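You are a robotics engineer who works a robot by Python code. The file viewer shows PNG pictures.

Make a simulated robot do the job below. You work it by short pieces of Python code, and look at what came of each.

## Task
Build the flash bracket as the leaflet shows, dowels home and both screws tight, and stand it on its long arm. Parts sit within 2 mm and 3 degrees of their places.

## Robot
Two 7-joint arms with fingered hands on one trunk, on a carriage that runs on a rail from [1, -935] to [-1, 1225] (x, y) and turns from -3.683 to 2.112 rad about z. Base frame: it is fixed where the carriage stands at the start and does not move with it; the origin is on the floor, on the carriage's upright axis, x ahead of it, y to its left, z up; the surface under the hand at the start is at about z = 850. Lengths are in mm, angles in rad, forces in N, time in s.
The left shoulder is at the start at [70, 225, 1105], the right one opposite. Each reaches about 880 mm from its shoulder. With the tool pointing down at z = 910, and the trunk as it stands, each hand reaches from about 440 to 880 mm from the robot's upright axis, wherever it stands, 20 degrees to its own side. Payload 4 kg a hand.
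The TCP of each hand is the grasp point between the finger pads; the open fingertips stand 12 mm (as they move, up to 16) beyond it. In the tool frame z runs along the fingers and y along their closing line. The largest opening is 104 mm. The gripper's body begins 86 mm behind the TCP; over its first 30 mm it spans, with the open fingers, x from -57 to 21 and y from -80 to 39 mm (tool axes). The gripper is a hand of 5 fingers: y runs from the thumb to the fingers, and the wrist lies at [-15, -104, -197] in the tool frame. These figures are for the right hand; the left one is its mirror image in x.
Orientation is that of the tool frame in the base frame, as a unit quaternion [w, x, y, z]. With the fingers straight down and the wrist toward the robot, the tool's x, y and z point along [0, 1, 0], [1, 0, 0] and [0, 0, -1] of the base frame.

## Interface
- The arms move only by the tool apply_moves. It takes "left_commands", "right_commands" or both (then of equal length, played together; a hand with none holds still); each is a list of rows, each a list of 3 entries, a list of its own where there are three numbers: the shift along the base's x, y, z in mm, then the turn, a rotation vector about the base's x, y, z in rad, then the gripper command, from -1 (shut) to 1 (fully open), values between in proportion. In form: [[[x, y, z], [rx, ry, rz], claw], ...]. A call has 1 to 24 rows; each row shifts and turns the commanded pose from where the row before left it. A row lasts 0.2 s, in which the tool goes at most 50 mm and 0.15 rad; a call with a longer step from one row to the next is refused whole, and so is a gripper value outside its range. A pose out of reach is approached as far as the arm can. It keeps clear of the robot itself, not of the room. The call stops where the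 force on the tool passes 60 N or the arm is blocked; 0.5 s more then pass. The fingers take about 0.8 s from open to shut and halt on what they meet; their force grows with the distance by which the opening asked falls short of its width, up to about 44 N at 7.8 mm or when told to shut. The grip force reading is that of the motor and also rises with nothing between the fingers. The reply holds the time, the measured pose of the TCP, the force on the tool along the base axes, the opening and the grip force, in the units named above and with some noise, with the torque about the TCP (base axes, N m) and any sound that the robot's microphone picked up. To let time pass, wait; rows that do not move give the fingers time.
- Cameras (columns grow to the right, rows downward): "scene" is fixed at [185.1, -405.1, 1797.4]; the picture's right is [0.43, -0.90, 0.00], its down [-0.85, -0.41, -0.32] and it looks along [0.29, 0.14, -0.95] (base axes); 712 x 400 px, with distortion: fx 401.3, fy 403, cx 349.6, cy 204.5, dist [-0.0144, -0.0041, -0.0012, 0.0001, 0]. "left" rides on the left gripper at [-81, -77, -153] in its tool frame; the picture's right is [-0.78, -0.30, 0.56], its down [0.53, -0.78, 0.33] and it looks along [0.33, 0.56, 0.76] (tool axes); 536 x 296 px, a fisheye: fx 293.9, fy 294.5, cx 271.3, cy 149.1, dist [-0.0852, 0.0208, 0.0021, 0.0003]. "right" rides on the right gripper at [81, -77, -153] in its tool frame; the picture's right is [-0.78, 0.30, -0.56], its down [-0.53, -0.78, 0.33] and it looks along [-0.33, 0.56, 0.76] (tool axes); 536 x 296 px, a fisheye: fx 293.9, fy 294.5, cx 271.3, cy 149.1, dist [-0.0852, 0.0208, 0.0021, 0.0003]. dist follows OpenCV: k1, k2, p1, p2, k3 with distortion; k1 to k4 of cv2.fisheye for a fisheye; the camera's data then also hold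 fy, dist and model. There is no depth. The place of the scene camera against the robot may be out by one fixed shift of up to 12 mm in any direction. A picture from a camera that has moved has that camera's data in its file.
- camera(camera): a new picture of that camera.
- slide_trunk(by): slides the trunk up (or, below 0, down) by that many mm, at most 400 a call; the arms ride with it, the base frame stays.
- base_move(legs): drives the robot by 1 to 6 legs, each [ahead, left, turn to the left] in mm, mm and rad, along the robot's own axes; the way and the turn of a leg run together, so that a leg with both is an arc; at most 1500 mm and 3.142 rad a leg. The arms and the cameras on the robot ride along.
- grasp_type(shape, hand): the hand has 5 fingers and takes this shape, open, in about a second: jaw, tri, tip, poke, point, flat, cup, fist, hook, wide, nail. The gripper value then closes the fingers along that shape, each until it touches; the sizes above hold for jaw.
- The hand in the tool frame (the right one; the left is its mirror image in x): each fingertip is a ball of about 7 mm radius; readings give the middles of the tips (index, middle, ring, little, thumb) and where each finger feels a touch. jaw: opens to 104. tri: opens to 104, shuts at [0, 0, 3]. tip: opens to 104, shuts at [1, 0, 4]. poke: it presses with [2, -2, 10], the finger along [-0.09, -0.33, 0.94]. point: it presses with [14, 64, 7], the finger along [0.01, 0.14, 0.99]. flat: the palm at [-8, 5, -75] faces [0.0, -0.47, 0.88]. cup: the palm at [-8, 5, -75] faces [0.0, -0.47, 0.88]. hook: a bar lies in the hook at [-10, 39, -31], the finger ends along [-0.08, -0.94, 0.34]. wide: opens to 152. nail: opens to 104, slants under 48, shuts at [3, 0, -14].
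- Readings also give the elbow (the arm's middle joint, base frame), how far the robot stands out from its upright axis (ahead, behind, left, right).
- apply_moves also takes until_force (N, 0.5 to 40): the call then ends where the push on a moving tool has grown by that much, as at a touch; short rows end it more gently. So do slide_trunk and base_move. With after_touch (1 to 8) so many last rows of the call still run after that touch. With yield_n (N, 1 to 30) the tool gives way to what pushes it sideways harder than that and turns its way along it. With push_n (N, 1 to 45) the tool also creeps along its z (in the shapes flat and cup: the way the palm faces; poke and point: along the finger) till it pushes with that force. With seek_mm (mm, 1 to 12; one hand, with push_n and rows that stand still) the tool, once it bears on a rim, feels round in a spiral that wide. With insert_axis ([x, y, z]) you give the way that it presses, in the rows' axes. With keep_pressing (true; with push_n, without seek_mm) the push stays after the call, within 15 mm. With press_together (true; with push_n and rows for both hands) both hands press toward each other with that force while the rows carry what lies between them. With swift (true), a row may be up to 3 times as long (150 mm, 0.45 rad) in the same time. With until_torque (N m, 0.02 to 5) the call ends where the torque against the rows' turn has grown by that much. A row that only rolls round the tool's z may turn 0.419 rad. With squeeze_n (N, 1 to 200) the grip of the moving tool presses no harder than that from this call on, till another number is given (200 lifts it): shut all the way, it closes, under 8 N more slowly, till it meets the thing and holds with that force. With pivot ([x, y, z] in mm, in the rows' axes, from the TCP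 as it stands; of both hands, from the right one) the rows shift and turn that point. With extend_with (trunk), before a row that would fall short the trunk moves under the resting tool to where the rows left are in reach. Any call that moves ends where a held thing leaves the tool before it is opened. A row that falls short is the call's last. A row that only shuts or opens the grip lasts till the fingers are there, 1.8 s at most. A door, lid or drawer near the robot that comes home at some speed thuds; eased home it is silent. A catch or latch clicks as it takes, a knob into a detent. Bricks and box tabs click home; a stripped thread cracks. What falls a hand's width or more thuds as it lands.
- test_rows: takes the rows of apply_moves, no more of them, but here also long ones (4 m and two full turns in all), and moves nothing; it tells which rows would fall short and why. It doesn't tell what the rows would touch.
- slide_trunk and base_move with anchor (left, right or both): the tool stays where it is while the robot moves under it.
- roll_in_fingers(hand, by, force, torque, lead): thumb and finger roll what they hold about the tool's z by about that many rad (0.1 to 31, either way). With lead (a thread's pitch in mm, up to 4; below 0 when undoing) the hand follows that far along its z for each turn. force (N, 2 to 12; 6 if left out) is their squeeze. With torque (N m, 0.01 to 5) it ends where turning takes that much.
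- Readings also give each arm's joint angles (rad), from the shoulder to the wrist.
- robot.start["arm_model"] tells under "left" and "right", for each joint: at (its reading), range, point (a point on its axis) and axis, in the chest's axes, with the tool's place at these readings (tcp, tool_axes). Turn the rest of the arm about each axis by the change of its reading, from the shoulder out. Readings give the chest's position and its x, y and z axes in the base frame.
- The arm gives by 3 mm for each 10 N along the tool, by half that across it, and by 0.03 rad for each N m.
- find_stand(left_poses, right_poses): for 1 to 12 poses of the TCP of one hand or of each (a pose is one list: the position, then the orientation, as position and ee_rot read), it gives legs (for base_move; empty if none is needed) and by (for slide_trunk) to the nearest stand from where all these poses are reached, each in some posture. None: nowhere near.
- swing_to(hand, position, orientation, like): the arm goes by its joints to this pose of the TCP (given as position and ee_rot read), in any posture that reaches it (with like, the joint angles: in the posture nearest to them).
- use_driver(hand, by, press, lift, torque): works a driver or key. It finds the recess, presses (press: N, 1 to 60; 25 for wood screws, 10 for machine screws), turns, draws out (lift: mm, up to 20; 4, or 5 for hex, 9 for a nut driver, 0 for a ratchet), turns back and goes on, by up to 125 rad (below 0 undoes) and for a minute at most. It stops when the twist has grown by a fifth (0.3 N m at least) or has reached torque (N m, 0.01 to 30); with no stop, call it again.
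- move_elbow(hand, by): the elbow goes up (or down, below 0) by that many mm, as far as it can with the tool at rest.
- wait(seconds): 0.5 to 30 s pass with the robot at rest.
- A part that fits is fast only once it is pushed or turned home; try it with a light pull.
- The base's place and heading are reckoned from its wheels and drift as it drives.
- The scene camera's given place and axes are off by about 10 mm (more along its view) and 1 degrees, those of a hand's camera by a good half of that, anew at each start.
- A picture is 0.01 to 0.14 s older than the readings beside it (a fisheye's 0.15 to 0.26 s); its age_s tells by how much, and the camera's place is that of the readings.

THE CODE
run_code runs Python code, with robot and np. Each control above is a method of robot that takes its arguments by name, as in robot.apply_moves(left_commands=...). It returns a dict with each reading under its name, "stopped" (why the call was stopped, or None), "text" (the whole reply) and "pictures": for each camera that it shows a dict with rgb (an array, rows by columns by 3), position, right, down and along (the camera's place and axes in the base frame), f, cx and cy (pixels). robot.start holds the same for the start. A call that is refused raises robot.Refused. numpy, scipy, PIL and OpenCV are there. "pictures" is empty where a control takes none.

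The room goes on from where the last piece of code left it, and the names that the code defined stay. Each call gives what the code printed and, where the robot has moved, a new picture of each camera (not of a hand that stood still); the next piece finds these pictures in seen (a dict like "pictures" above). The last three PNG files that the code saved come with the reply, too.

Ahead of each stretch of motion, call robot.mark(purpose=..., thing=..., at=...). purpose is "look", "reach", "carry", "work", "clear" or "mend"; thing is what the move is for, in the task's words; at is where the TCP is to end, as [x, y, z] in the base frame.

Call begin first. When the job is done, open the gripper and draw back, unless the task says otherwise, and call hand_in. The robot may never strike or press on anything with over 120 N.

Request:
begin()

```text
The code runs in /workdir/runs/start0.
t: 0.0
left_position: [622.4, -49.7, 1144.1]
left_ee_rot: [0.0, 0.707, 0.707, 0.0]
left_force: [-0.5, 0.2, 0.4]
left_ft_torque: [0.02, 0.02, -0.04]
left_width: 103.6
left_gripper_force: 0.0
left_shape: jaw
left_fingertips: [[-6.0, 58.1, 2.7], [11.2, 59.3, 4.3], [28.0, 59.7, 0.8], [43.2, 57.2, -19.6], [-0.5, -59.3, 2.4]]
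left_joint angles: [1.541, -0.164, -0.635, 1.19, 0.431, -1.993, 0.724]
left_elbow: [403.5, 158.3, 1111.1]
right_position: [339.2, -524.2, 1164.5]
right_ee_rot: [0.0, 0.708, 0.706, -0.001]
right_force: [0.5, 0.6, -0.4]
right_ft_torque: [-0.02, -0.02, -0.01]
right_width: 103.6
right_gripper_force: 0.1
right_shape: jaw
right_fingertips: [[5.3, 57.8, 2.7], [-10.8, 58.8, 4.2], [-27.2, 59.0, 0.5], [-43.2, 57.4, -18.5], [0.3, -58.6, 1.9]]
right_joint angles: [0.068, 1.447, 0.995, 1.817, 1.567, -1.995, 0.155]
right_elbow: [84.4, -562.3, 1079.5]
trunk travel left (down, up): [-600.0, 340.0]
robot x, y, heading: [-1.1, 0.9, 0.001]
stands out: [699.0, 228.0, 1445.0, 1155.0]
chest position: [-0.1, -0.3, 1105.2]
chest axes: [[1.0, 0.0, 0.0], [0.0, 1.0, 0.0], [0.0, 0.0, 1.0]]
at 0 s; pictures: scene, right, left
```

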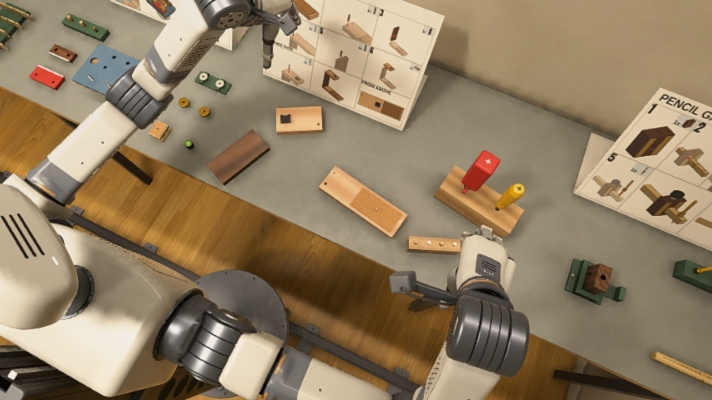

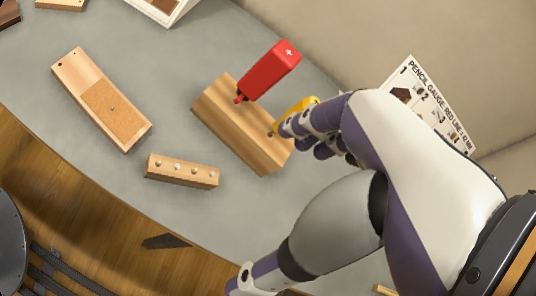

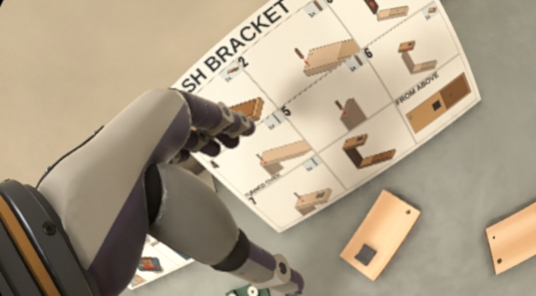

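```python
import cv2, os, json
from PIL import Image
print(os.getcwd(), os.listdir('.'))
st=robot.start
print({k:(v if k not in('pictures','text') else '...') for k,v in st.items()})
for c,p in st['pictures'].items():
    print(c,{k:(v if k!='rgb' else v.shape) for k,v in p.items()})
def crop(p,box,s,name):
    im=Image.fromarray(p['rgb'] if isinstance(p,dict) else p).crop(box)
    im=im.resize((int(im.width*s),int(im.height*s)),Image.LANCZOS); im.save(name)
P=st['pictures']
crop(P['scene'],(240,0,460,140),6,'a.png')
crop(P['left'],(170,0,500,250),4,'b.png')
crop(P['scene'],(190,90,550,270),4,'c.png')
```

```text
/workdir/runs/start0 ['now.json', '.link', '.new', '.mark', '.shown', 'printed.txt', 'pics']
{'stopped': None, 'text': '...', 't': 0.0, 'left_position': [622.4, -49.7, 1144.1], 'left_ee_rot': [0.0, 0.707, 0.707, 0.0], 'left_force': [-0.5, 0.2, 0.4], 'left_ft_torque': [0.02, 0.02, -0.04], 'left_width': 103.6, 'left_gripper_force': 0.0, 'left_shape': 'jaw', 'left_fingertips': [[-6.0, 58.1, 2.7], [11.2, 59.3, 4.3], [28.0, 59.7, 0.8], [43.2, 57.2, -19.6], [-0.5, -59.3, 2.4]], 'left_joint angles': [1.541, -0.164, -0.635, 1.19, 0.431, -1.993, 0.724], 'left_elbow': [403.5, 158.3, 1111.1], 'right_position': [339.2, -524.2, 1164.5], 'right_ee_rot': [0.0, 0.708, 0.706, -0.001], 'right_force': [0.5, 0.6, -0.4], 'right_ft_torque': [-0.02, -0.02, -0.01], 'right_width': 103.6, 'right_gripper_force': 0.1, 'right_shape': 'jaw', 'right_fingertips': [[5.3, 57.8, 2.7], [-10.8, 58.8, 4.2], [-27.2, 59.0, 0.5], [-43.2, 57.4, -18.5], [0.3, -58.6, 1.9]], 'right_joint angles': [0.068, 1.447, 0.995, 1.817, 1.567, -1.995, 0.155], 'right_elbow': [84.4, -562.3, 1079.5], 'trunk travel left (down, up)': [-600.0, 340.0], 'robot x, y, heading': [-1.1, 0.9, 0.001], 'stands out': [699.0, 228.0,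 1445.0, 1155.0], 'chest position': [-0.1, -0.3, 1105.2], 'chest axes': [[1.0, 0.0, 0.0], [0.0, 1.0, 0.0], [0.0, 0.0, 1.0]], 'pictures': '...', 'arm_model': {'left': {'at': [1.54113, -0.16336, -0.63565, 1.18944, 0.43145, -1.99247, 0.72396], 'range': [[-1.15192, 2.96706], [-0.40143, 2.56563], [-2.56563, 2.56563], [0.03491, 2.51327], [-2.86234, 2.86234], [-2.00713, 2.00713], [-3.00197, 3.00197]], 'point': [[70.0, 155.0, 0.0], [70.0, 225.0, 0.0], [170.6, 208.4, -3.0], [403.8, 158.0, 6.2], [453.4, 97.4, 75.3], [518.6, -34.0, 235.9], [551.7, -34.0, 192.0]], 'axis': [[0.0, -1.0, 0.0], [0.0296, 0.0, 0.9996], [-0.9863, 0.1626, 0.0293], [-0.1484, -0.7939, -0.5896], [-0.2996, 0.6043, -0.7383], [-0.5289, -0.7492, -0.3987], [-0.6018, -0.0001, 0.7986]], 'slides': [False, False, False, False, False, False, False], 'tcp': [623.0, -49.0, 38.7], 'tool_axes': [[-0.0001, 1.0, 0.0], [1.0, 0.0001, 0.0], [0.0, 0.0, -1.0]]}, 'right': {'at': [0.06737, 1.44705, 0.99501, 1.81619, 1.56748, -1.99578, 0.15499], 'range': [[-1.15192, 2.96706], [-0.40143, 2.56563], [-2.56563, 2.56563], [0.03491, 2.51327], [-2.86234, 2.86234], [-2.00713, 2.00713], [-3.00197, 3.00197]], 'point': [[70.0, -155.0, 0.0], [70.0, -225.0, 0.0], [70.8, -326.2, -12.6], [82.5, -564.5, -24.6], [133.3, -569.8, 66.5], [235.7, -539.3, 256.0], [268.8, -539.2, 212.1]], 'axis': [[0.0, -1.0, 0.0], [-0.9977, 0.0, -0.0673], [0.0083, -0.9923, -0.1232], [-0.8733, -0.0673, 0.4826], [0.4706, 0.1406, 0.8711], [0.1235, -0.988, 0.0927], [0.602, 0.0003, -0.7985]], 'slides': [False, False, False, False, False, False, False], 'tcp': [340.1, -524.2, 58.8], 'tool_axes': [[-0.0002, 1.0, 0.0002], [1.0, 0.0002, 0.0002], [0.0002, 0.0002, -1.0]]}}}
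scene {'position': array([ 185.1, -405.1, 1797.4]), 'right': array([ 0.431 , -0.9023,  0.    ]), 'down': array([-0.8538, -0.4078, -0.3235]), 'along': array([ 0.2919,  0.1394, -0.9462]), 'f': 401.3, 'cx': 349.6, 'cy': 204.5, 'fy': 403.0, 'dist': array([-0.0144, -0.0041, -0.0012,  0.0001,  0.    ]), 'model': 'radial', 'age_s': 0.085, 'rgb': (400, 712, 3)}
right {'position': array([ 264.3, -443. , 1316.9]), 'right': array([ 0.2959, -0.7763,  0.5567]), 'down': array([-0.7776, -0.5343, -0.3317]), 'along': array([ 0.5548, -0.3347, -0.7617]), 'f': 293.9, 'cx': 271.3, 'cy': 149.1, 'fy': 294.5, 'dist': array([-0.0852,  0.0208,  0.0021,  0.0003]), 'model': 'fisheye', 'age_s': 0.184, 'rgb': (296, 536, 3)}
left {'position': array([ 546.4, -131.2, 1297.6]), 'right': array([-0.2962, -0.7769, -0.5556]), 'down': array([-0.7768,  0.5344, -0.333 ]), 'along': array([ 0.5557,  0.333 , -0.7619]), 'f': 293.9, 'cx': 271.3, 'cy': 149.1, 'fy': 294.5, 'dist': array([-0.0852,  0.0208,  0.0021,  0.0003]), 'model': 'fisheye', 'age_s': 0.213, 'rgb': (296, 536, 3)}
at 0 s; pictures: a.png, b.png, c.png
```

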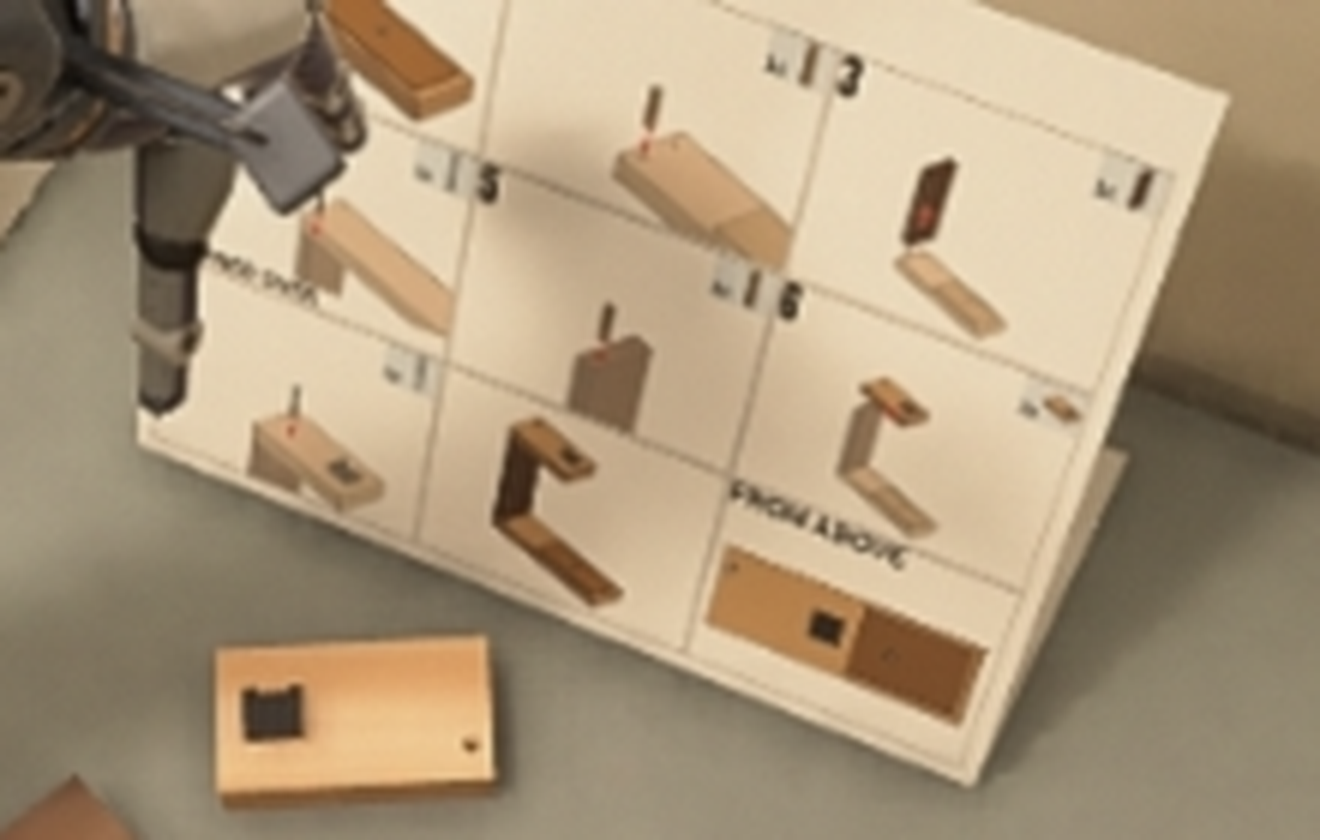

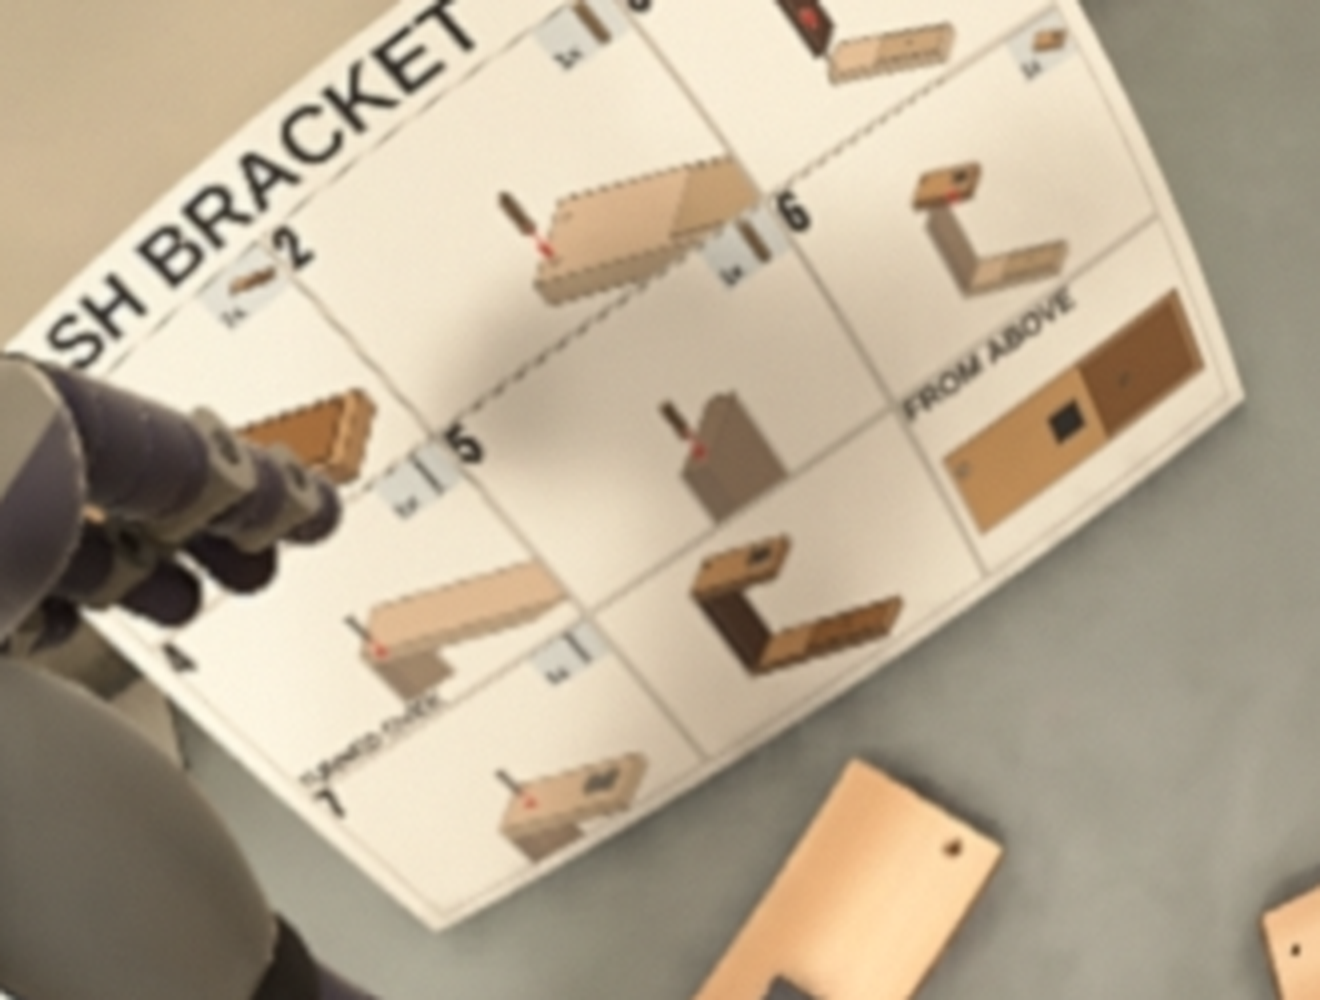

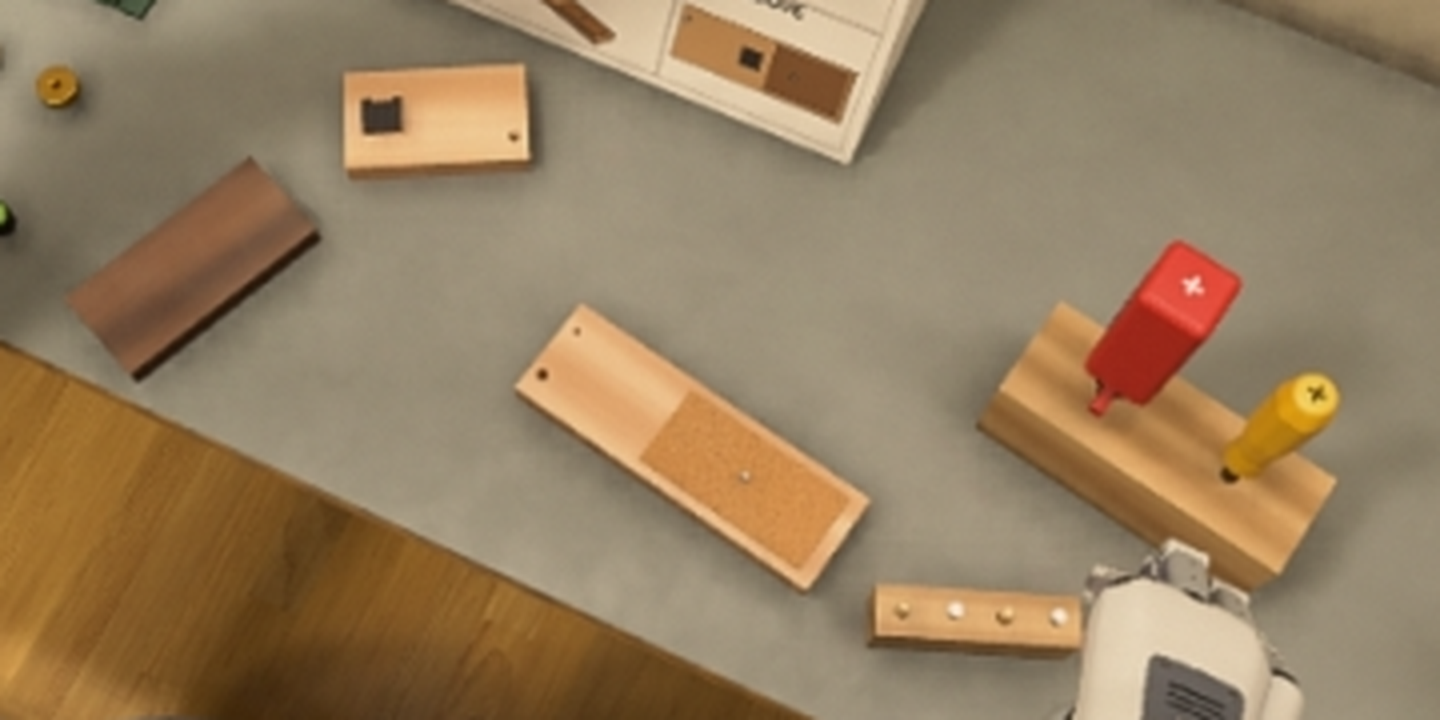

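```python
from scipy.spatial.transform import Rotation as Rot
from scipy.optimize import least_squares
np.set_printoptions(precision=3,suppress=True,linewidth=150)
def avg(cam,n=8):
    ps=[robot.camera(camera=cam) for i in range(n)]
    p=dict(ps[-1]['pictures'][cam])
    p['rgb']=np.clip(np.mean([q['pictures'][cam]['rgb'].astype(float) for q in ps],0)+.5,0,255).astype(np.uint8)
    for k in ('position','right','down','along'):
        p[k]=np.mean([q['pictures'][cam][k] for q in ps],0)
    return p
def K(p): return np.array([[p['f'],0,p['cx']],[0,p['fy'],p['cy']],[0,0,1.]])
def RC(p):
    R=np.array([p['right'],p['down'],p['along']]).T
    u,s,vt=np.linalg.svd(R); return u@vt
def proj(p,X):
    X=np.atleast_2d(np.asarray(X,float)); Xc=(X-p['position'])@RC(p)
    x=Xc[:,0]/Xc[:,2]; y=Xc[:,1]/Xc[:,2]; d=p['dist']
    if p['model']=='fisheye':
        r=np.hypot(Xc[:,0],Xc[:,1])+1e-12; th=np.arctan2(r,Xc[:,2])
        td=th*(1+d[0]*th**2+d[1]*th**4+d[2]*th**6+d[3]*th**8)
        xd=td*Xc[:,0]/r; yd=td*Xc[:,1]/r
    else:
        r2=x*x+y*y; f=1+d[0]*r2+d[1]*r2**2+d[4]*r2**3
        xd=x*f+2*d[2]*x*y+d[3]*(r2+2*x*x); yd=y*f+d[2]*(r2+2*y*y)+2*d[3]*x*y
    return np.c_[xd*p['f']+p['cx'],yd*p['fy']+p['cy']]
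def ray(p,uv):
    uv=np.atleast_2d(np.asarray(uv,float)).reshape(-1,1,2)
    if p['model']=='fisheye': n=cv2.fisheye.undistortPoints(uv,K(p),np.array(p['dist'],float))
    else: n=cv2.undistortPoints(uv,K(p),np.array(p['dist'],float))
    n=n.reshape(-1,2); d=np.c_[n,np.ones(len(n))]@RC(p).T
    return d/np.linalg.norm(d,axis=1)[:,None]
def onz(p,uv,z):
    d=ray(p,uv); t=(z-p['position'][2])/d[:,2]; return p['position']+d*t[:,None]
def tri(obs):
    A=np.zeros((3,3));b=np.zeros(3)
    for p,uv in obs:
        d=ray(p,uv)[0]; M=np.eye(3)-np.outer(d,d); A+=M; b+=M@p['position']
    X=np.linalg.solve(A,b); return X,[ (proj(p,X)[0]-uv).round(1) for p,uv in obs]
def zoom(p,box,s,name=None,grid=10,marks=None):
    rgb=p['rgb'] if isinstance(p,dict) else p
    x0,y0,x1,y1=[int(round(b)) for b in box]
    M=np.array([[s,0,(-x0+.5)*s-.5],[0,s,(-y0+.5)*s-.5]],float)
    im=cv2.warpAffine(rgb,M,(int((x1-x0)*s),int((y1-y0)*s)),flags=cv2.INTER_CUBIC)
    if grid:
        for x in range((x0//grid+1)*grid,x1,grid):
            X=int((x-x0+.5)*s); cv2.line(im,(X,0),(X,8),(0,255,255),1); cv2.putText(im,str(x),(X-12,20),0,.38,(0,255,255),1)
        for y in range((y0//grid+1)*grid,y1,grid):
            Y=int((y-y0+.5)*s); cv2.line(im,(0,Y),(8,Y),(0,255,255),1); cv2.putText(im,str(y),(10,Y+4),0,.38,(0,255,255),1)
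        for x in range((x0//grid+1)*grid,x1,grid):
            for y in range((y0//grid+1)*grid,y1,grid):
                cv2.circle(im,(int((x-x0+.5)*s),int((y-y0+.5)*s)),1,(0,255,255),-1)
    if marks is not None:
        for m in marks:
            cv2.drawMarker(im,(int(round((m[0]-x0+.5)*s-.5)),int(round((m[1]-y0+.5)*s-.5))),(0,255,0),cv2.MARKER_CROSS,9,1)
    if name: Image.fromarray(im).save(name)
    return im
S0=avg('scene',12);L0=avg('left',12);R0=avg('right',12)
zoom(R0,(40,30,330,200),5,'a.png')
zoom(S0,(395,140,535,265),9,'b.png')
zoom(S0,(195,95,335,195),10,'c.png')
```

```text
at 0 s; pictures: a.png, b.png, c.png
```

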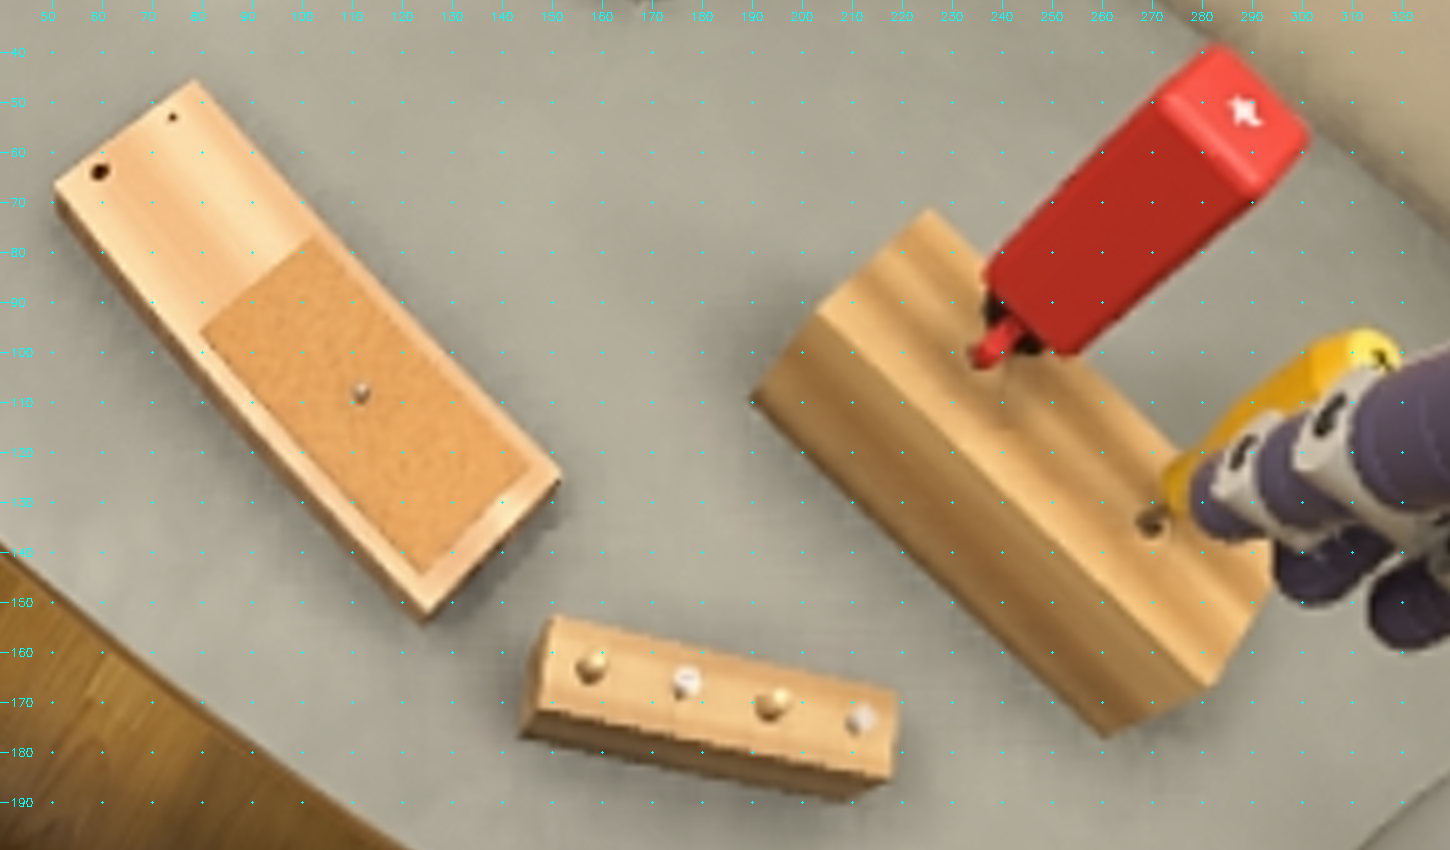

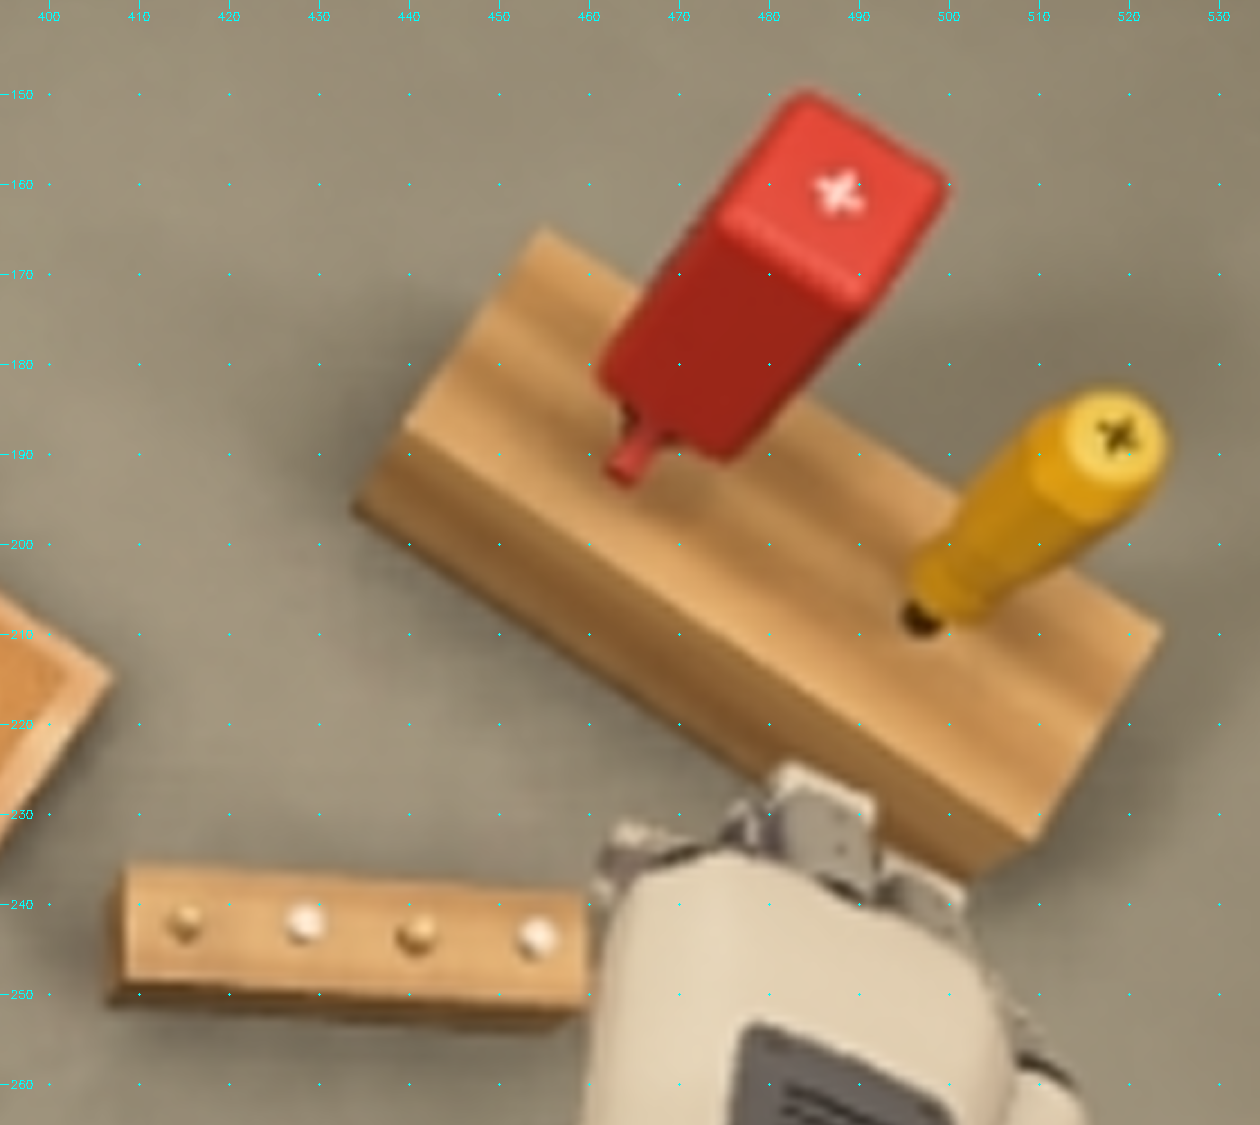

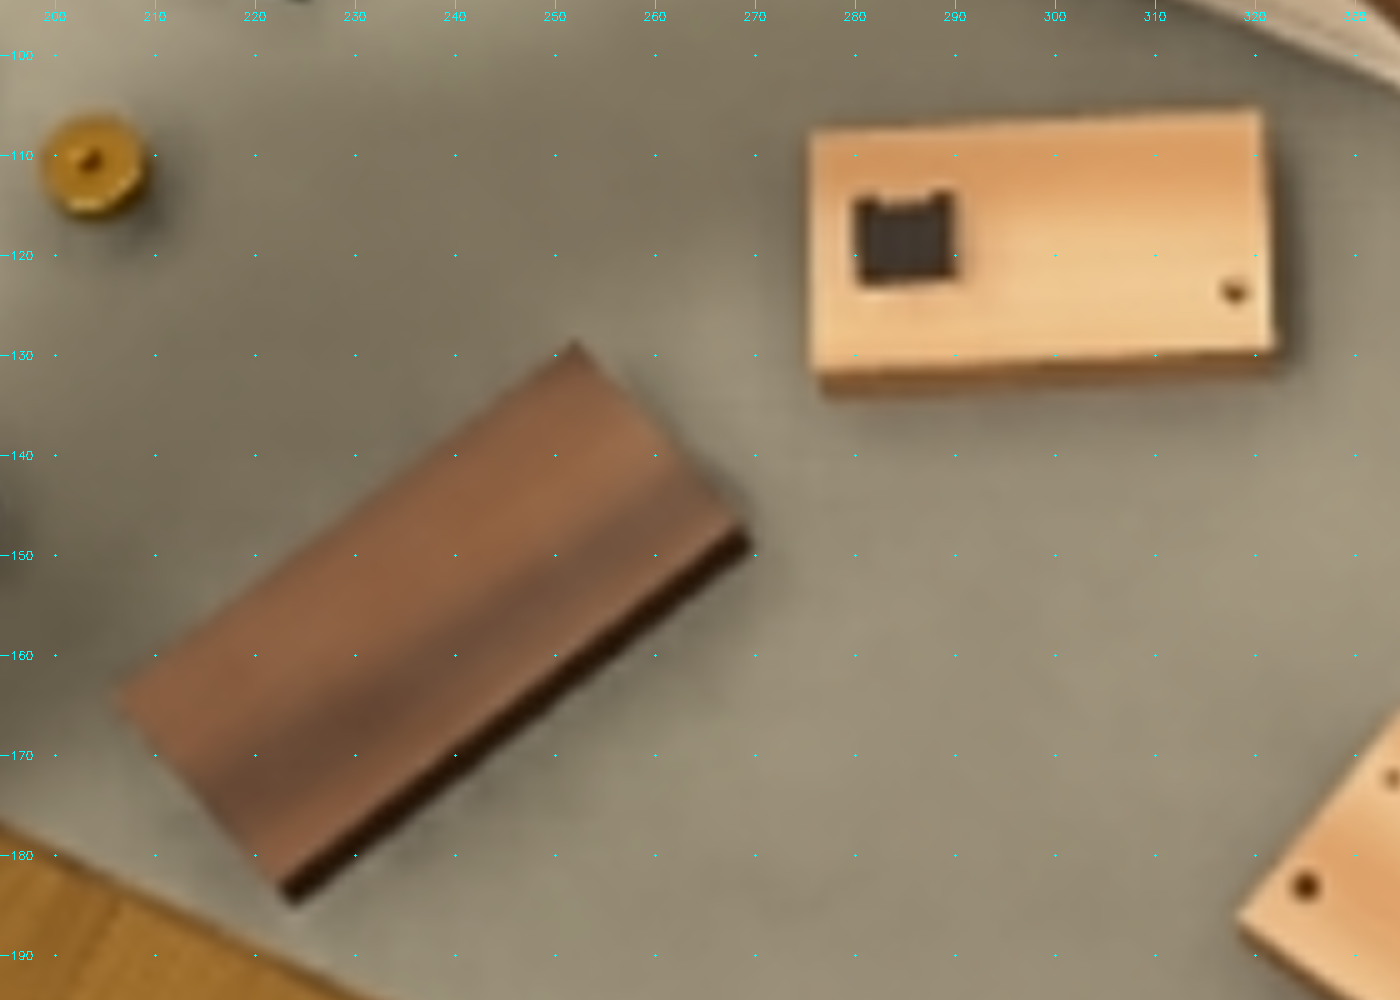

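```python
zoom(L0,(330,175,536,296),7,'a.png')
zoom(S0,(310,155,420,245),12,'b.png')
zoom(R0,(0,0,200,70),7,'c.png')
```

```text
at 0 s; pictures: a.png, b.png, c.png
```

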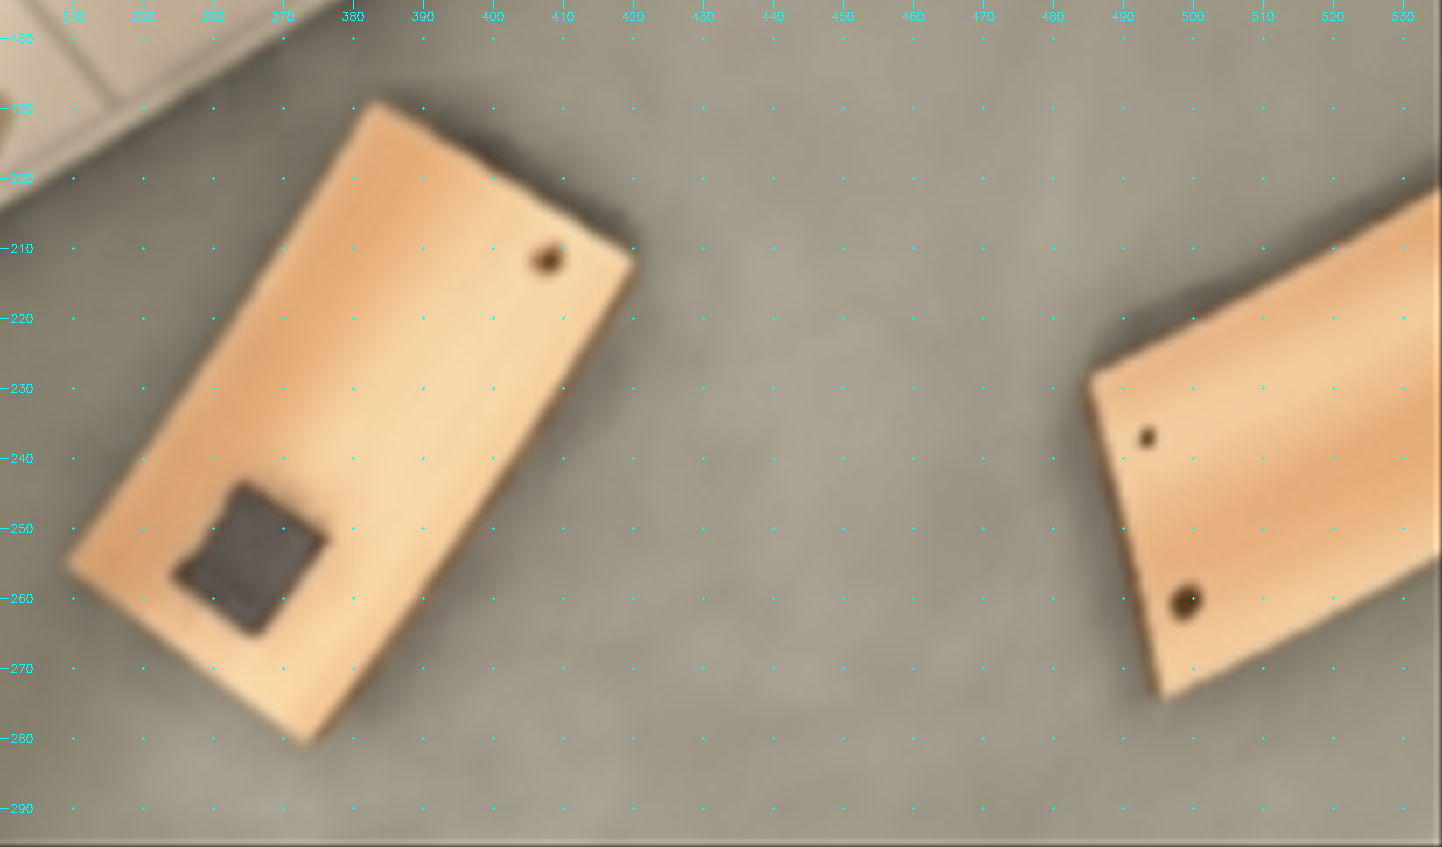

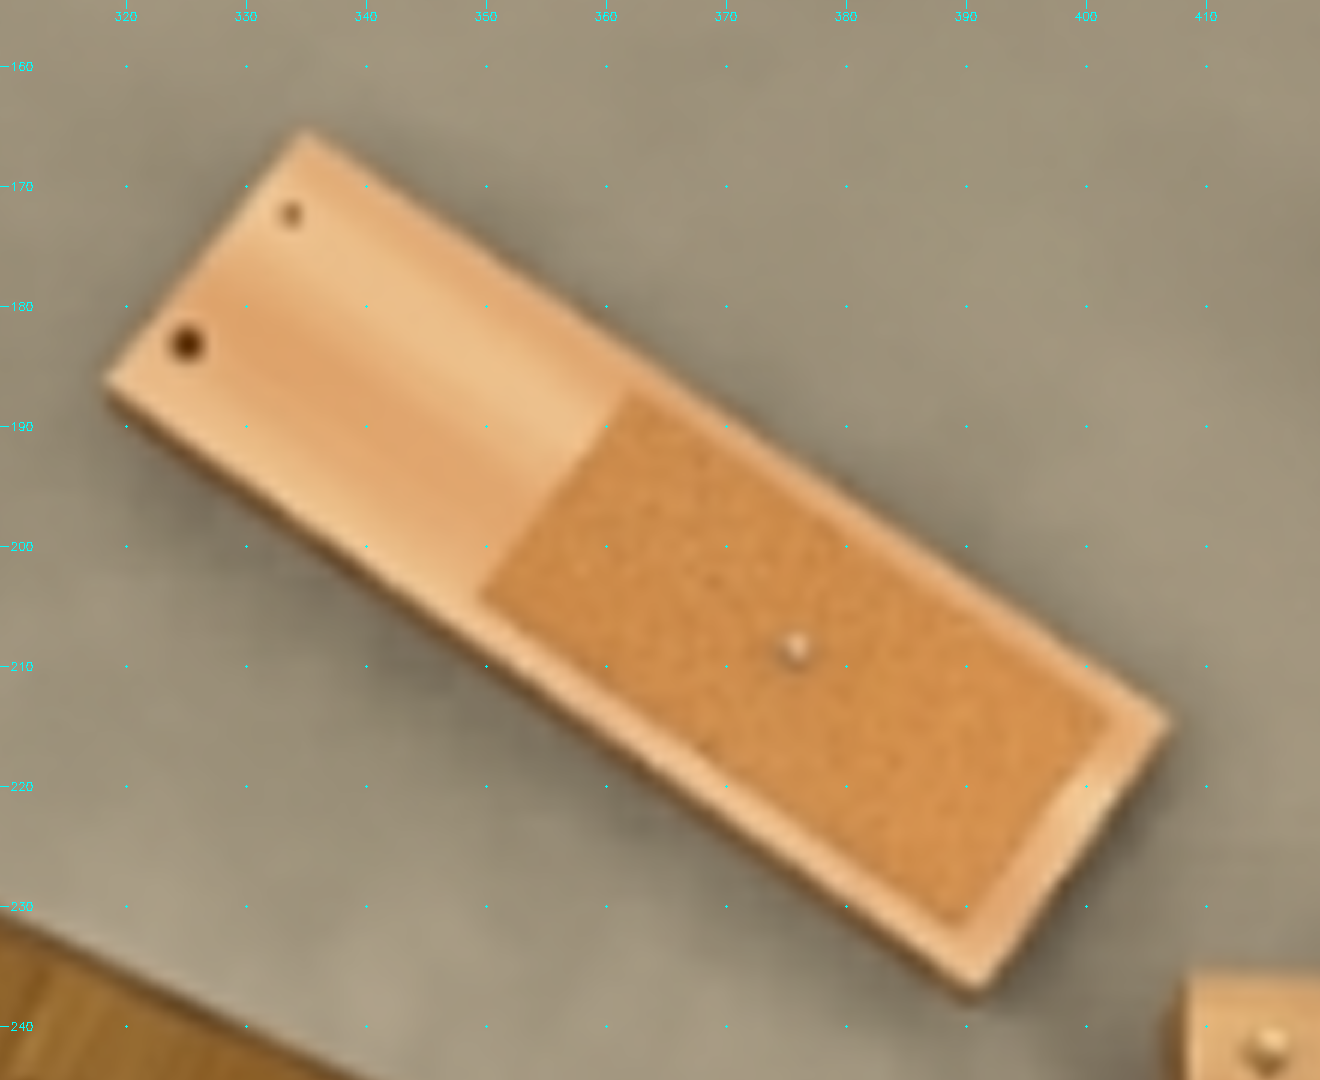

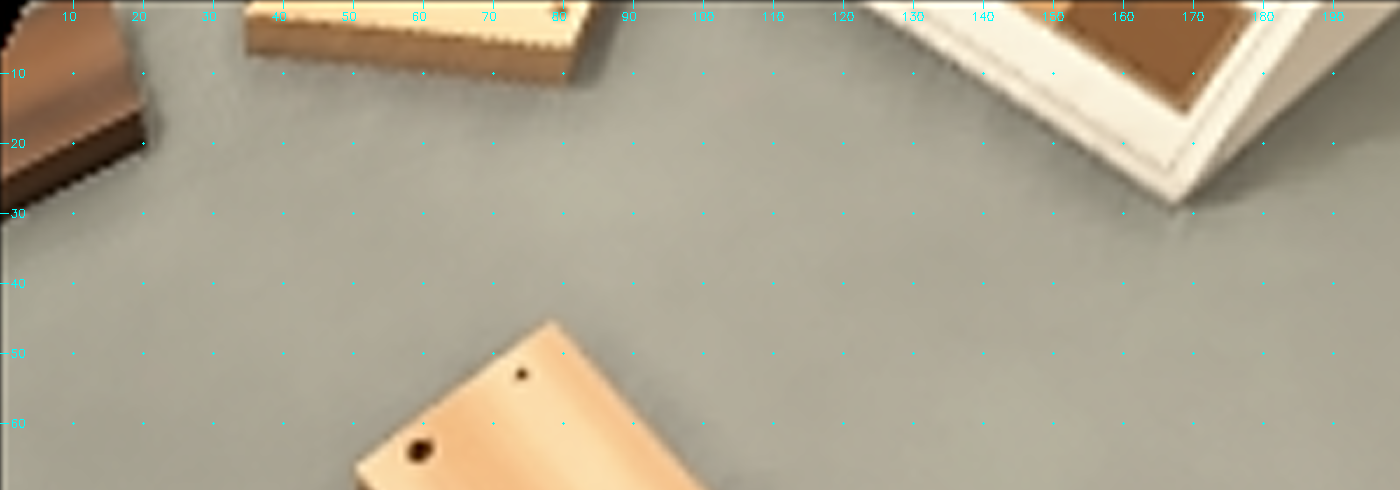

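```python
obs0={
'Ldow':[(S0,(325.1,183.1)),(R0,(59.6,63.9)),(L0,(499.0,260.5))],
'Lscr':[(S0,(333.8,172.3)),(R0,(74.1,53.0)),(L0,(493.4,237.0))],
'Lc1':[(S0,(334.9,165.0)),(R0,(78.5,45.3)),(L0,(485.0,228.3))],
'Lc2':[(S0,(317.8,186.1)),(R0,(50.2,66.3)),(L0,(495.7,274.6))],
'Lc3':[(S0,(390.8,236.8)),(R0,(124.9,152.7))],
'Lc4':[(S0,(407.5,214.4)),(R0,(152.0,124.5))],
'stud':[(S0,(375.8,208.2)),(R0,(111.8,107.8))],
'Sc1':[(S0,(275.4,107.5)),(L0,(338.6,255.3))],
'Sc2':[(S0,(320.7,105.2)),(L0,(382.8,188.3))],
'Sc3':[(S0,(322.0,129.2)),(L0,(420.5,211.7)),(R0,(81.2,6.7))],
'Sc4':[(S0,(275.6,131.7)),(L0,(373.3,281.3)),(R0,(34.8,2.0))],
'Shole':[(S0,(317.9,123.5)),(L0,(407.7,211.6))],
'Uc2':[(S0,(268.8,146.4)),(R0,(19.6,15.0))],
'Uc2b':[(S0,(269.8,149.0)),(R0,(20.6,20.7))],
'H1':[(S0,(408.4,235.4)),(R0,(150.2,152.6))],
'H2':[(S0,(408.2,248.3)),(R0,(146.8,171.2))],
'H2b':[(S0,(406.3,251.2)),(R0,(143.6,177.2))],
'd1':[(S0,(415.5,241.5)),(R0,(158.8,162.0))],
's1':[(S0,(428.6,242.0)),(R0,(177.1,165.7))],
'd2':[(S0,(441.3,243.0)),(R0,(195.3,169.4))],
's2':[(S0,(454.4,243.6)),(R0,(212.1,173.0))],
'red':[(S0,(487.8,161.0)),(R0,(288.5,51.7))],
'yel':[(S0,(518.8,187.9)),(R0,(315.7,101.0))],
'B1':[(S0,(454.8,164.5)),(R0,(225.2,71.0))],
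'B2':[(S0,(439.2,186.5)),(R0,(202.7,91.7))],
'B2b':[(S0,(433.3,196.3)),(R0,(189.7,109.3))],
'B3':[(S0,(509.6,233.2)),(R0,(281.8,166.8))],
'yh':[(S0,(497.0,208.0)),(R0,(269.7,134.0))],
'leafc':[(S0,(402.3,130.5)),(R0,(167.2,28.7)),(L0,(481.0,99.3))],
}
for k,o in obs0.items():
    X,r=tri(o); print(k,X.round(1),r)
```

```text
Ldow [ 486.3 -197.9  875. ] [array([1.3, 3.8]), array([ 1. , -4.3]), array([-2.3,  1.2])]
Lscr [ 521.8 -204.4  874.4] [array([1.3, 3.7]), array([ 0.9, -4. ]), array([-2.3,  1.1])]
Lc1 [ 540.6 -198.4  874.1] [array([1.4, 3.8]), array([ 0.9, -3.9]), array([-2.5,  1. ])]
Lc2 [ 471.1 -185.5  875.4] [array([1.3, 3.9]), array([ 0.9, -4.4]), array([-2.3,  1. ])]
Lc3 [ 500.3 -387.6  649.5] [array([-0.4,  0.1]), array([ 0.5, -0.1])]
Lc4 [ 553.9 -408.8  744.3] [array([1.1, 0.1]), array([-1.3, -0.3])]
stud [ 520.7 -321.   772.6] [array([-0.7,  0.3]), array([ 0.8, -0.2])]
Sc1 [611.7   3.1 912.7] [array([1.6, 0.3]), array([-2.1,  2. ])]
Sc2 [664.  -96.5 918.5] [array([ 0.4, -0.2]), array([-0.2,  0.8])]
Sc3 [ 618.6 -123.2  871.8] [array([1.6, 3.5]), array([-3.1,  0.5]), array([ 0.5, -2.6])]
Sc4 [560.5 -17.1 871. ] [array([1.4, 3.4]), array([-3.2, -0.3]), array([ 0.3, -2.2])]
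Shole [ 619.1 -111.3  909.4] [array([ 0.6, -0.2]), array([-0.4,  1.2])]
Uc2 [527.1  -2.6 847.2] [array([-1.2,  1.3]), array([ 1.7, -1.2])]
Uc2b [530.1   0.9 824.1] [array([-1.2,  1.2]), array([ 1.6, -1.1])]
H1 [ 510.6 -436.6  709.9] [array([1.6, 0.3]), array([-1.9, -0.6])]
H2 [ 500.9 -453.3  618.2] [array([1.3, 0.3]), array([-1.5, -0.5])]
H2b [ 525.9 -456.4  480.9] [array([1.2, 0.2]), array([-1.2, -0.4])]
d1 [ 497.1 -461.9  727.4] [array([2.1, 0.8]), array([-2.4, -1.3])]
s1 [ 490.1 -492.4  788.6] [array([2.7, 2.1]), array([-3. , -3.2])]
d2 [ 480. -517.  849.] [array([2.8, 3.3]), array([-3.1, -4.9])]
s2 [ 484.1 -543.2  868.7] [array([2.5, 4. ]), array([-2.6, -5.7])]
red [ 610.4 -515.5 1066.8] [array([3.5, 2.3]), array([-3.9, -3.9])]
yel [ 591.6 -595.7 1043.4] [array([3.3, 3.8]), array([-3.3, -5.6])]
B1 [ 673.9 -469.5  884.8] [array([2.9, 1.3]), array([-3. , -2.2])]
B2 [ 610.3 -456.2  868.4] [array([2.7, 1.1]), array([-3.1, -2. ])]
B2b [ 615.7 -456.5  784.4] [array([2.7, 1.1]), array([-2.9, -1.8])]
B3 [ 538.8 -637.9  926.4] [array([2.1, 4.7]), array([-1.9, -6.2])]
yh [ 592.2 -597.8  911.7] [array([3., 4.]), array([-2.9, -5.4])]
leafc [ 710.3 -312.   861.6] [array([1.6, 3.6]), array([ 0.4, -3.3]), array([-2. ,  0.8])]
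at 0 s; pictures: none, as the robot has not moved
```

```python
def corr(p,e):
    # e: 3 shift (camera axes), 3 rot (camera axes)
    q=dict(p); R=RC(p); q['position']=p['position']+R@np.asarray(e[:3]); R2=R@Rot.from_rotvec(e[3:6]).as_matrix()
    q['right'],q['down'],q['along']=R2.T; return q
S0['cam']='scene';L0['cam']='left';R0['cam']='right'
names=list(obs0)
zgrp={'L':['Ldow','Lscr','Lc1','Lc2','Lc3','Lc4','Sc1','Sc2','Sc3','Sc4','Shole','Uc2'],'T':['Uc2b','H2b','B2b'],'H':['H1','H2'],'B':['B1','B2','B3','yh'],'d':['d1','d2'],'s':['s1','s2']}
def res(x):
    E={'scene':x[0:6],'left':x[6:12],'right':x[12:18]}; Z=dict(zip(zgrp,x[18:24])); X=x[24:].reshape(-1,3)
    C={c:corr(p,E[c]) for c,p in (('scene',S0),('left',L0),('right',R0))}
    r=[E['scene'][:3]/np.array([9,9,12]),E['scene'][3:]/.012,E['left'][:3]/3.5,E['left'][3:]/.007,E['right'][:3]/3.5,E['right'][3:]/.007,[(Z['T']-850)/5]]
    for k,Xk in zip(names,X):
        for p,uv in obs0[k]: r.append((proj(C[p['cam']],Xk)[0]-uv)/.35)
        for g in zgrp:
            if k in zgrp[g]: r.append([(Xk[2]-Z[g])/.2])
    return np.concatenate(r)
x0=np.r_[np.zeros(18),[865,850,870,900,880,880],np.concatenate([onz(S0,obs0[k][0][1],870)[0] if k not in('red','yel') else tri(obs0[k])[0] for k in names])]
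s=least_squares(res,x0,loss='soft_l1')
x=s.x; print(x[:18].reshape(3,6), dict(zip(zgrp,x[18:24].round(1))), s.cost)
E={'scene':x[0:6].copy(),'left':x[6:12].copy(),'right':x[12:18].copy()}
W=dict(zip(names,x[24:].reshape(-1,3)))
for k in names: print(k,W[k].round(1),[ (proj(corr(p,E[p['cam']]),W[k])[0]-uv).round(1) for p,uv in obs0[k]])
d=lambda a,b:np.linalg.norm(W[a]-W[b]).round(1)
print(d('Lc1','Lc2'),d('Lc3','Lc4'),d('Lc1','Lc4'),d('Lc2','Lc3'),d('Ldow','Lscr'),d('Sc1','Sc2'),d('Sc2','Sc3'),d('Sc3','Sc4'),d('Sc4','Sc1'))
Sc=corr(S0,E['scene'])
U=onz(Sc,[(252,128.5),(268.8,146.4),(222.2,182.5),(205.5,164)],x[18]);print(U,[np.linalg.norm(U[i]-U[i-1]) for i in range(4)])
```

```text
[[ -3.33    4.465 -15.344  -0.012   0.008   0.005]
 [  0.121   1.759   0.163   0.001   0.001   0.005]
 [  1.059  -1.06    2.196   0.003  -0.001  -0.002]] {'L': np.float64(870.1), 'T': np.float64(851.4), 'H': np.float64(884.7), 'B': np.float64(921.3), 'd': np.float64(902.3), 's': np.float64(896.0)} 12.020738451700005
Ldow [ 482.8 -200.6  870.1] [array([ 0.1, -0.1]), array([0. , 0.1]), array([-0.,  0.])]
Lscr [ 518.4 -207.3  870.1] [array([-0.1, -0.1]), array([0., 0.]), array([0.1, 0. ])]
Lc1 [ 537.3 -201.4  870.1] [array([-0., -0.]), array([ 0.1, -0.1]), array([0., 0.])]
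Lc2 [ 467.5 -188.   870.1] [array([0.1, 0.1]), array([-0.2,  0. ]), array([-0.1, -0.1])]
Lc3 [ 424.8 -405.2  870.1] [array([0.1, 0.7]), array([-0. , -0.3])]
Lc4 [ 494.3 -418.7  870.1] [array([-0.3,  0.2]), array([ 0.2, -0.1])]
stud [ 476.  -342.1  870.7] [array([-0.2,  0.1]), array([ 0.2, -0. ])]
Sc1 [619.1  14.8 870.1] [array([0. , 0.2]), array([-0.1, -0. ])]
Sc2 [677.9 -91.9 870.1] [array([ 0.2, -0. ]), array([-0. ,  0.1])]
Sc3 [ 614.9 -126.4  870.1] [array([ 0. , -0.1]), array([ 0. , -0.1]), array([-0.2,  0. ])]
Sc4 [556.5 -20.  870.1] [array([ 0.1, -0.1]), array([ 0. , -0.1]), array([-0.7,  0. ])]
Shole [ 625.5 -109.4  870.1] [array([ 0.1, -0.1]), array([0. , 0.1])]
Uc2 [511.2 -23.8 870.1] [array([-0.1, -0. ]), array([0.1, 0.1])]
Uc2b [512.5 -22.7 851.4] [array([0., 0.]), array([-0., -0.])]
H1 [ 443.4 -441.4  884.7] [array([0.3, 0. ]), array([-0.2, -0. ])]
H2 [ 414.3 -452.   884.7] [array([-0.1, -0. ]), array([0.1, 0. ])]
H2b [ 413.8 -452.7  851.4] [array([-0. ,  0.2]), array([ 0. , -0.1])]
d1 [ 431.4 -460.6  902.3] [array([-0.1,  0.1]), array([ 0. , -0.1])]
s1 [ 445.4 -489.   896. ] [array([-0.1, -0. ]), array([0., 0.])]
d2 [ 454.1 -516.4  902.3] [array([ 0.1, -0. ]), array([-0.1,  0. ])]
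s2 [ 467.5 -545.1  896. ] [array([-0., -0.]), array([0., 0.])]
red [ 595.3 -519.2 1078.4] [array([-0., -0.]), array([0., 0.])]
yel [ 583.1 -600.6 1048.4] [array([-0.1, -0.1]), array([0. , 0.1])]
B1 [ 642.3 -473.8  921.3] [array([-0.1,  0. ]), array([0.1, 0. ])]
B2 [ 572.9 -460.5  921.3] [array([0. , 0.2]), array([ 0. , -0.2])]
B2b [ 574.3 -460.8  851.4] [array([ 0.2, -0.2]), array([-0.2,  0.1])]
B3 [ 536.6 -647.5  921.3] [array([-0. , -0.3]), array([-0. ,  0.2])]
yh [ 581.3 -602.5  921.3] [array([0.2, 0. ]), array([-0.1, -0. ])]
leafc [ 707.1 -316.1  858.5] [array([-0.7, -0. ]), array([0.3, 0.1]), array([ 0., -0.])]
71.1 70.8 221.5 221.4 36.2 121.8 71.9 121.4 71.5
[[537.885  40.73  870.128]
 [511.253 -24.134 870.128]
 [373.745  33.724 870.128]
 [399.003  98.157 870.128]] [np.float64(150.2867068754013), np.float64(70.11828665995571), np.float64(149.18476395818143), np.float64(69.2077732081364)]
at 0 s; pictures: none, as the robot has not moved
```

```python
Lc=corr(L0,E['left']);Rc=corr(R0,E['right'])
# leaflet corners: bottom right, bottom left, top right
br=W['leafc']
bl=tri([(Sc,(262.7,73.3)),(Lc,(279.5,232.7))])[0]
g1=tri([(Sc,(362.0,79.0)),(Lc,(394.5,102.0))]); g2=tri([(Sc,(369.6,45.8)),(Lc,(361.0,49.5))])
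print(br,bl,g1,g2)
u=(br-bl)/np.linalg.norm(br-bl); v=g2[0]-bl; v-=u*(v@u); v/=np.linalg.norm(v); print(u,v,np.linalg.norm(br-bl))
def rect(p,o,u,v,w,h,s):
    a,b=np.meshgrid(np.arange(int(w*s))/s,np.arange(int(h*s))/s)
    X=o+a[...,None]*u+b[...,None]*v
    uv=proj(p,X.reshape(-1,3)).reshape(a.shape+(2,)).astype(np.float32)
    return cv2.remap(p['rgb'],uv[...,0],uv[...,1],cv2.INTER_CUBIC)
o=bl+v*280-u*5
Image.fromarray(rect(Lc,o,u,-v,380,285,4)).save('a.png')
Image.fromarray(rect(Sc,o,u,-v,380,285,4)).save('b.png')
```

```text
[ 707.069 -316.058  858.542] [703.873 102.408 861.707] (array([ 754.594, -174.858,  936.161]), [array([-0.2,  0.4]), array([-0.3, -0.8])]) (array([ 796.084, -173.647, 1016.644]), [array([ 0.1, -0.4]), array([0.5, 0.5])])
[ 0.008 -1.    -0.008] [ 0.498 -0.003  0.867] 418.4897737089713
at 0 s; pictures: a.png, b.png
```

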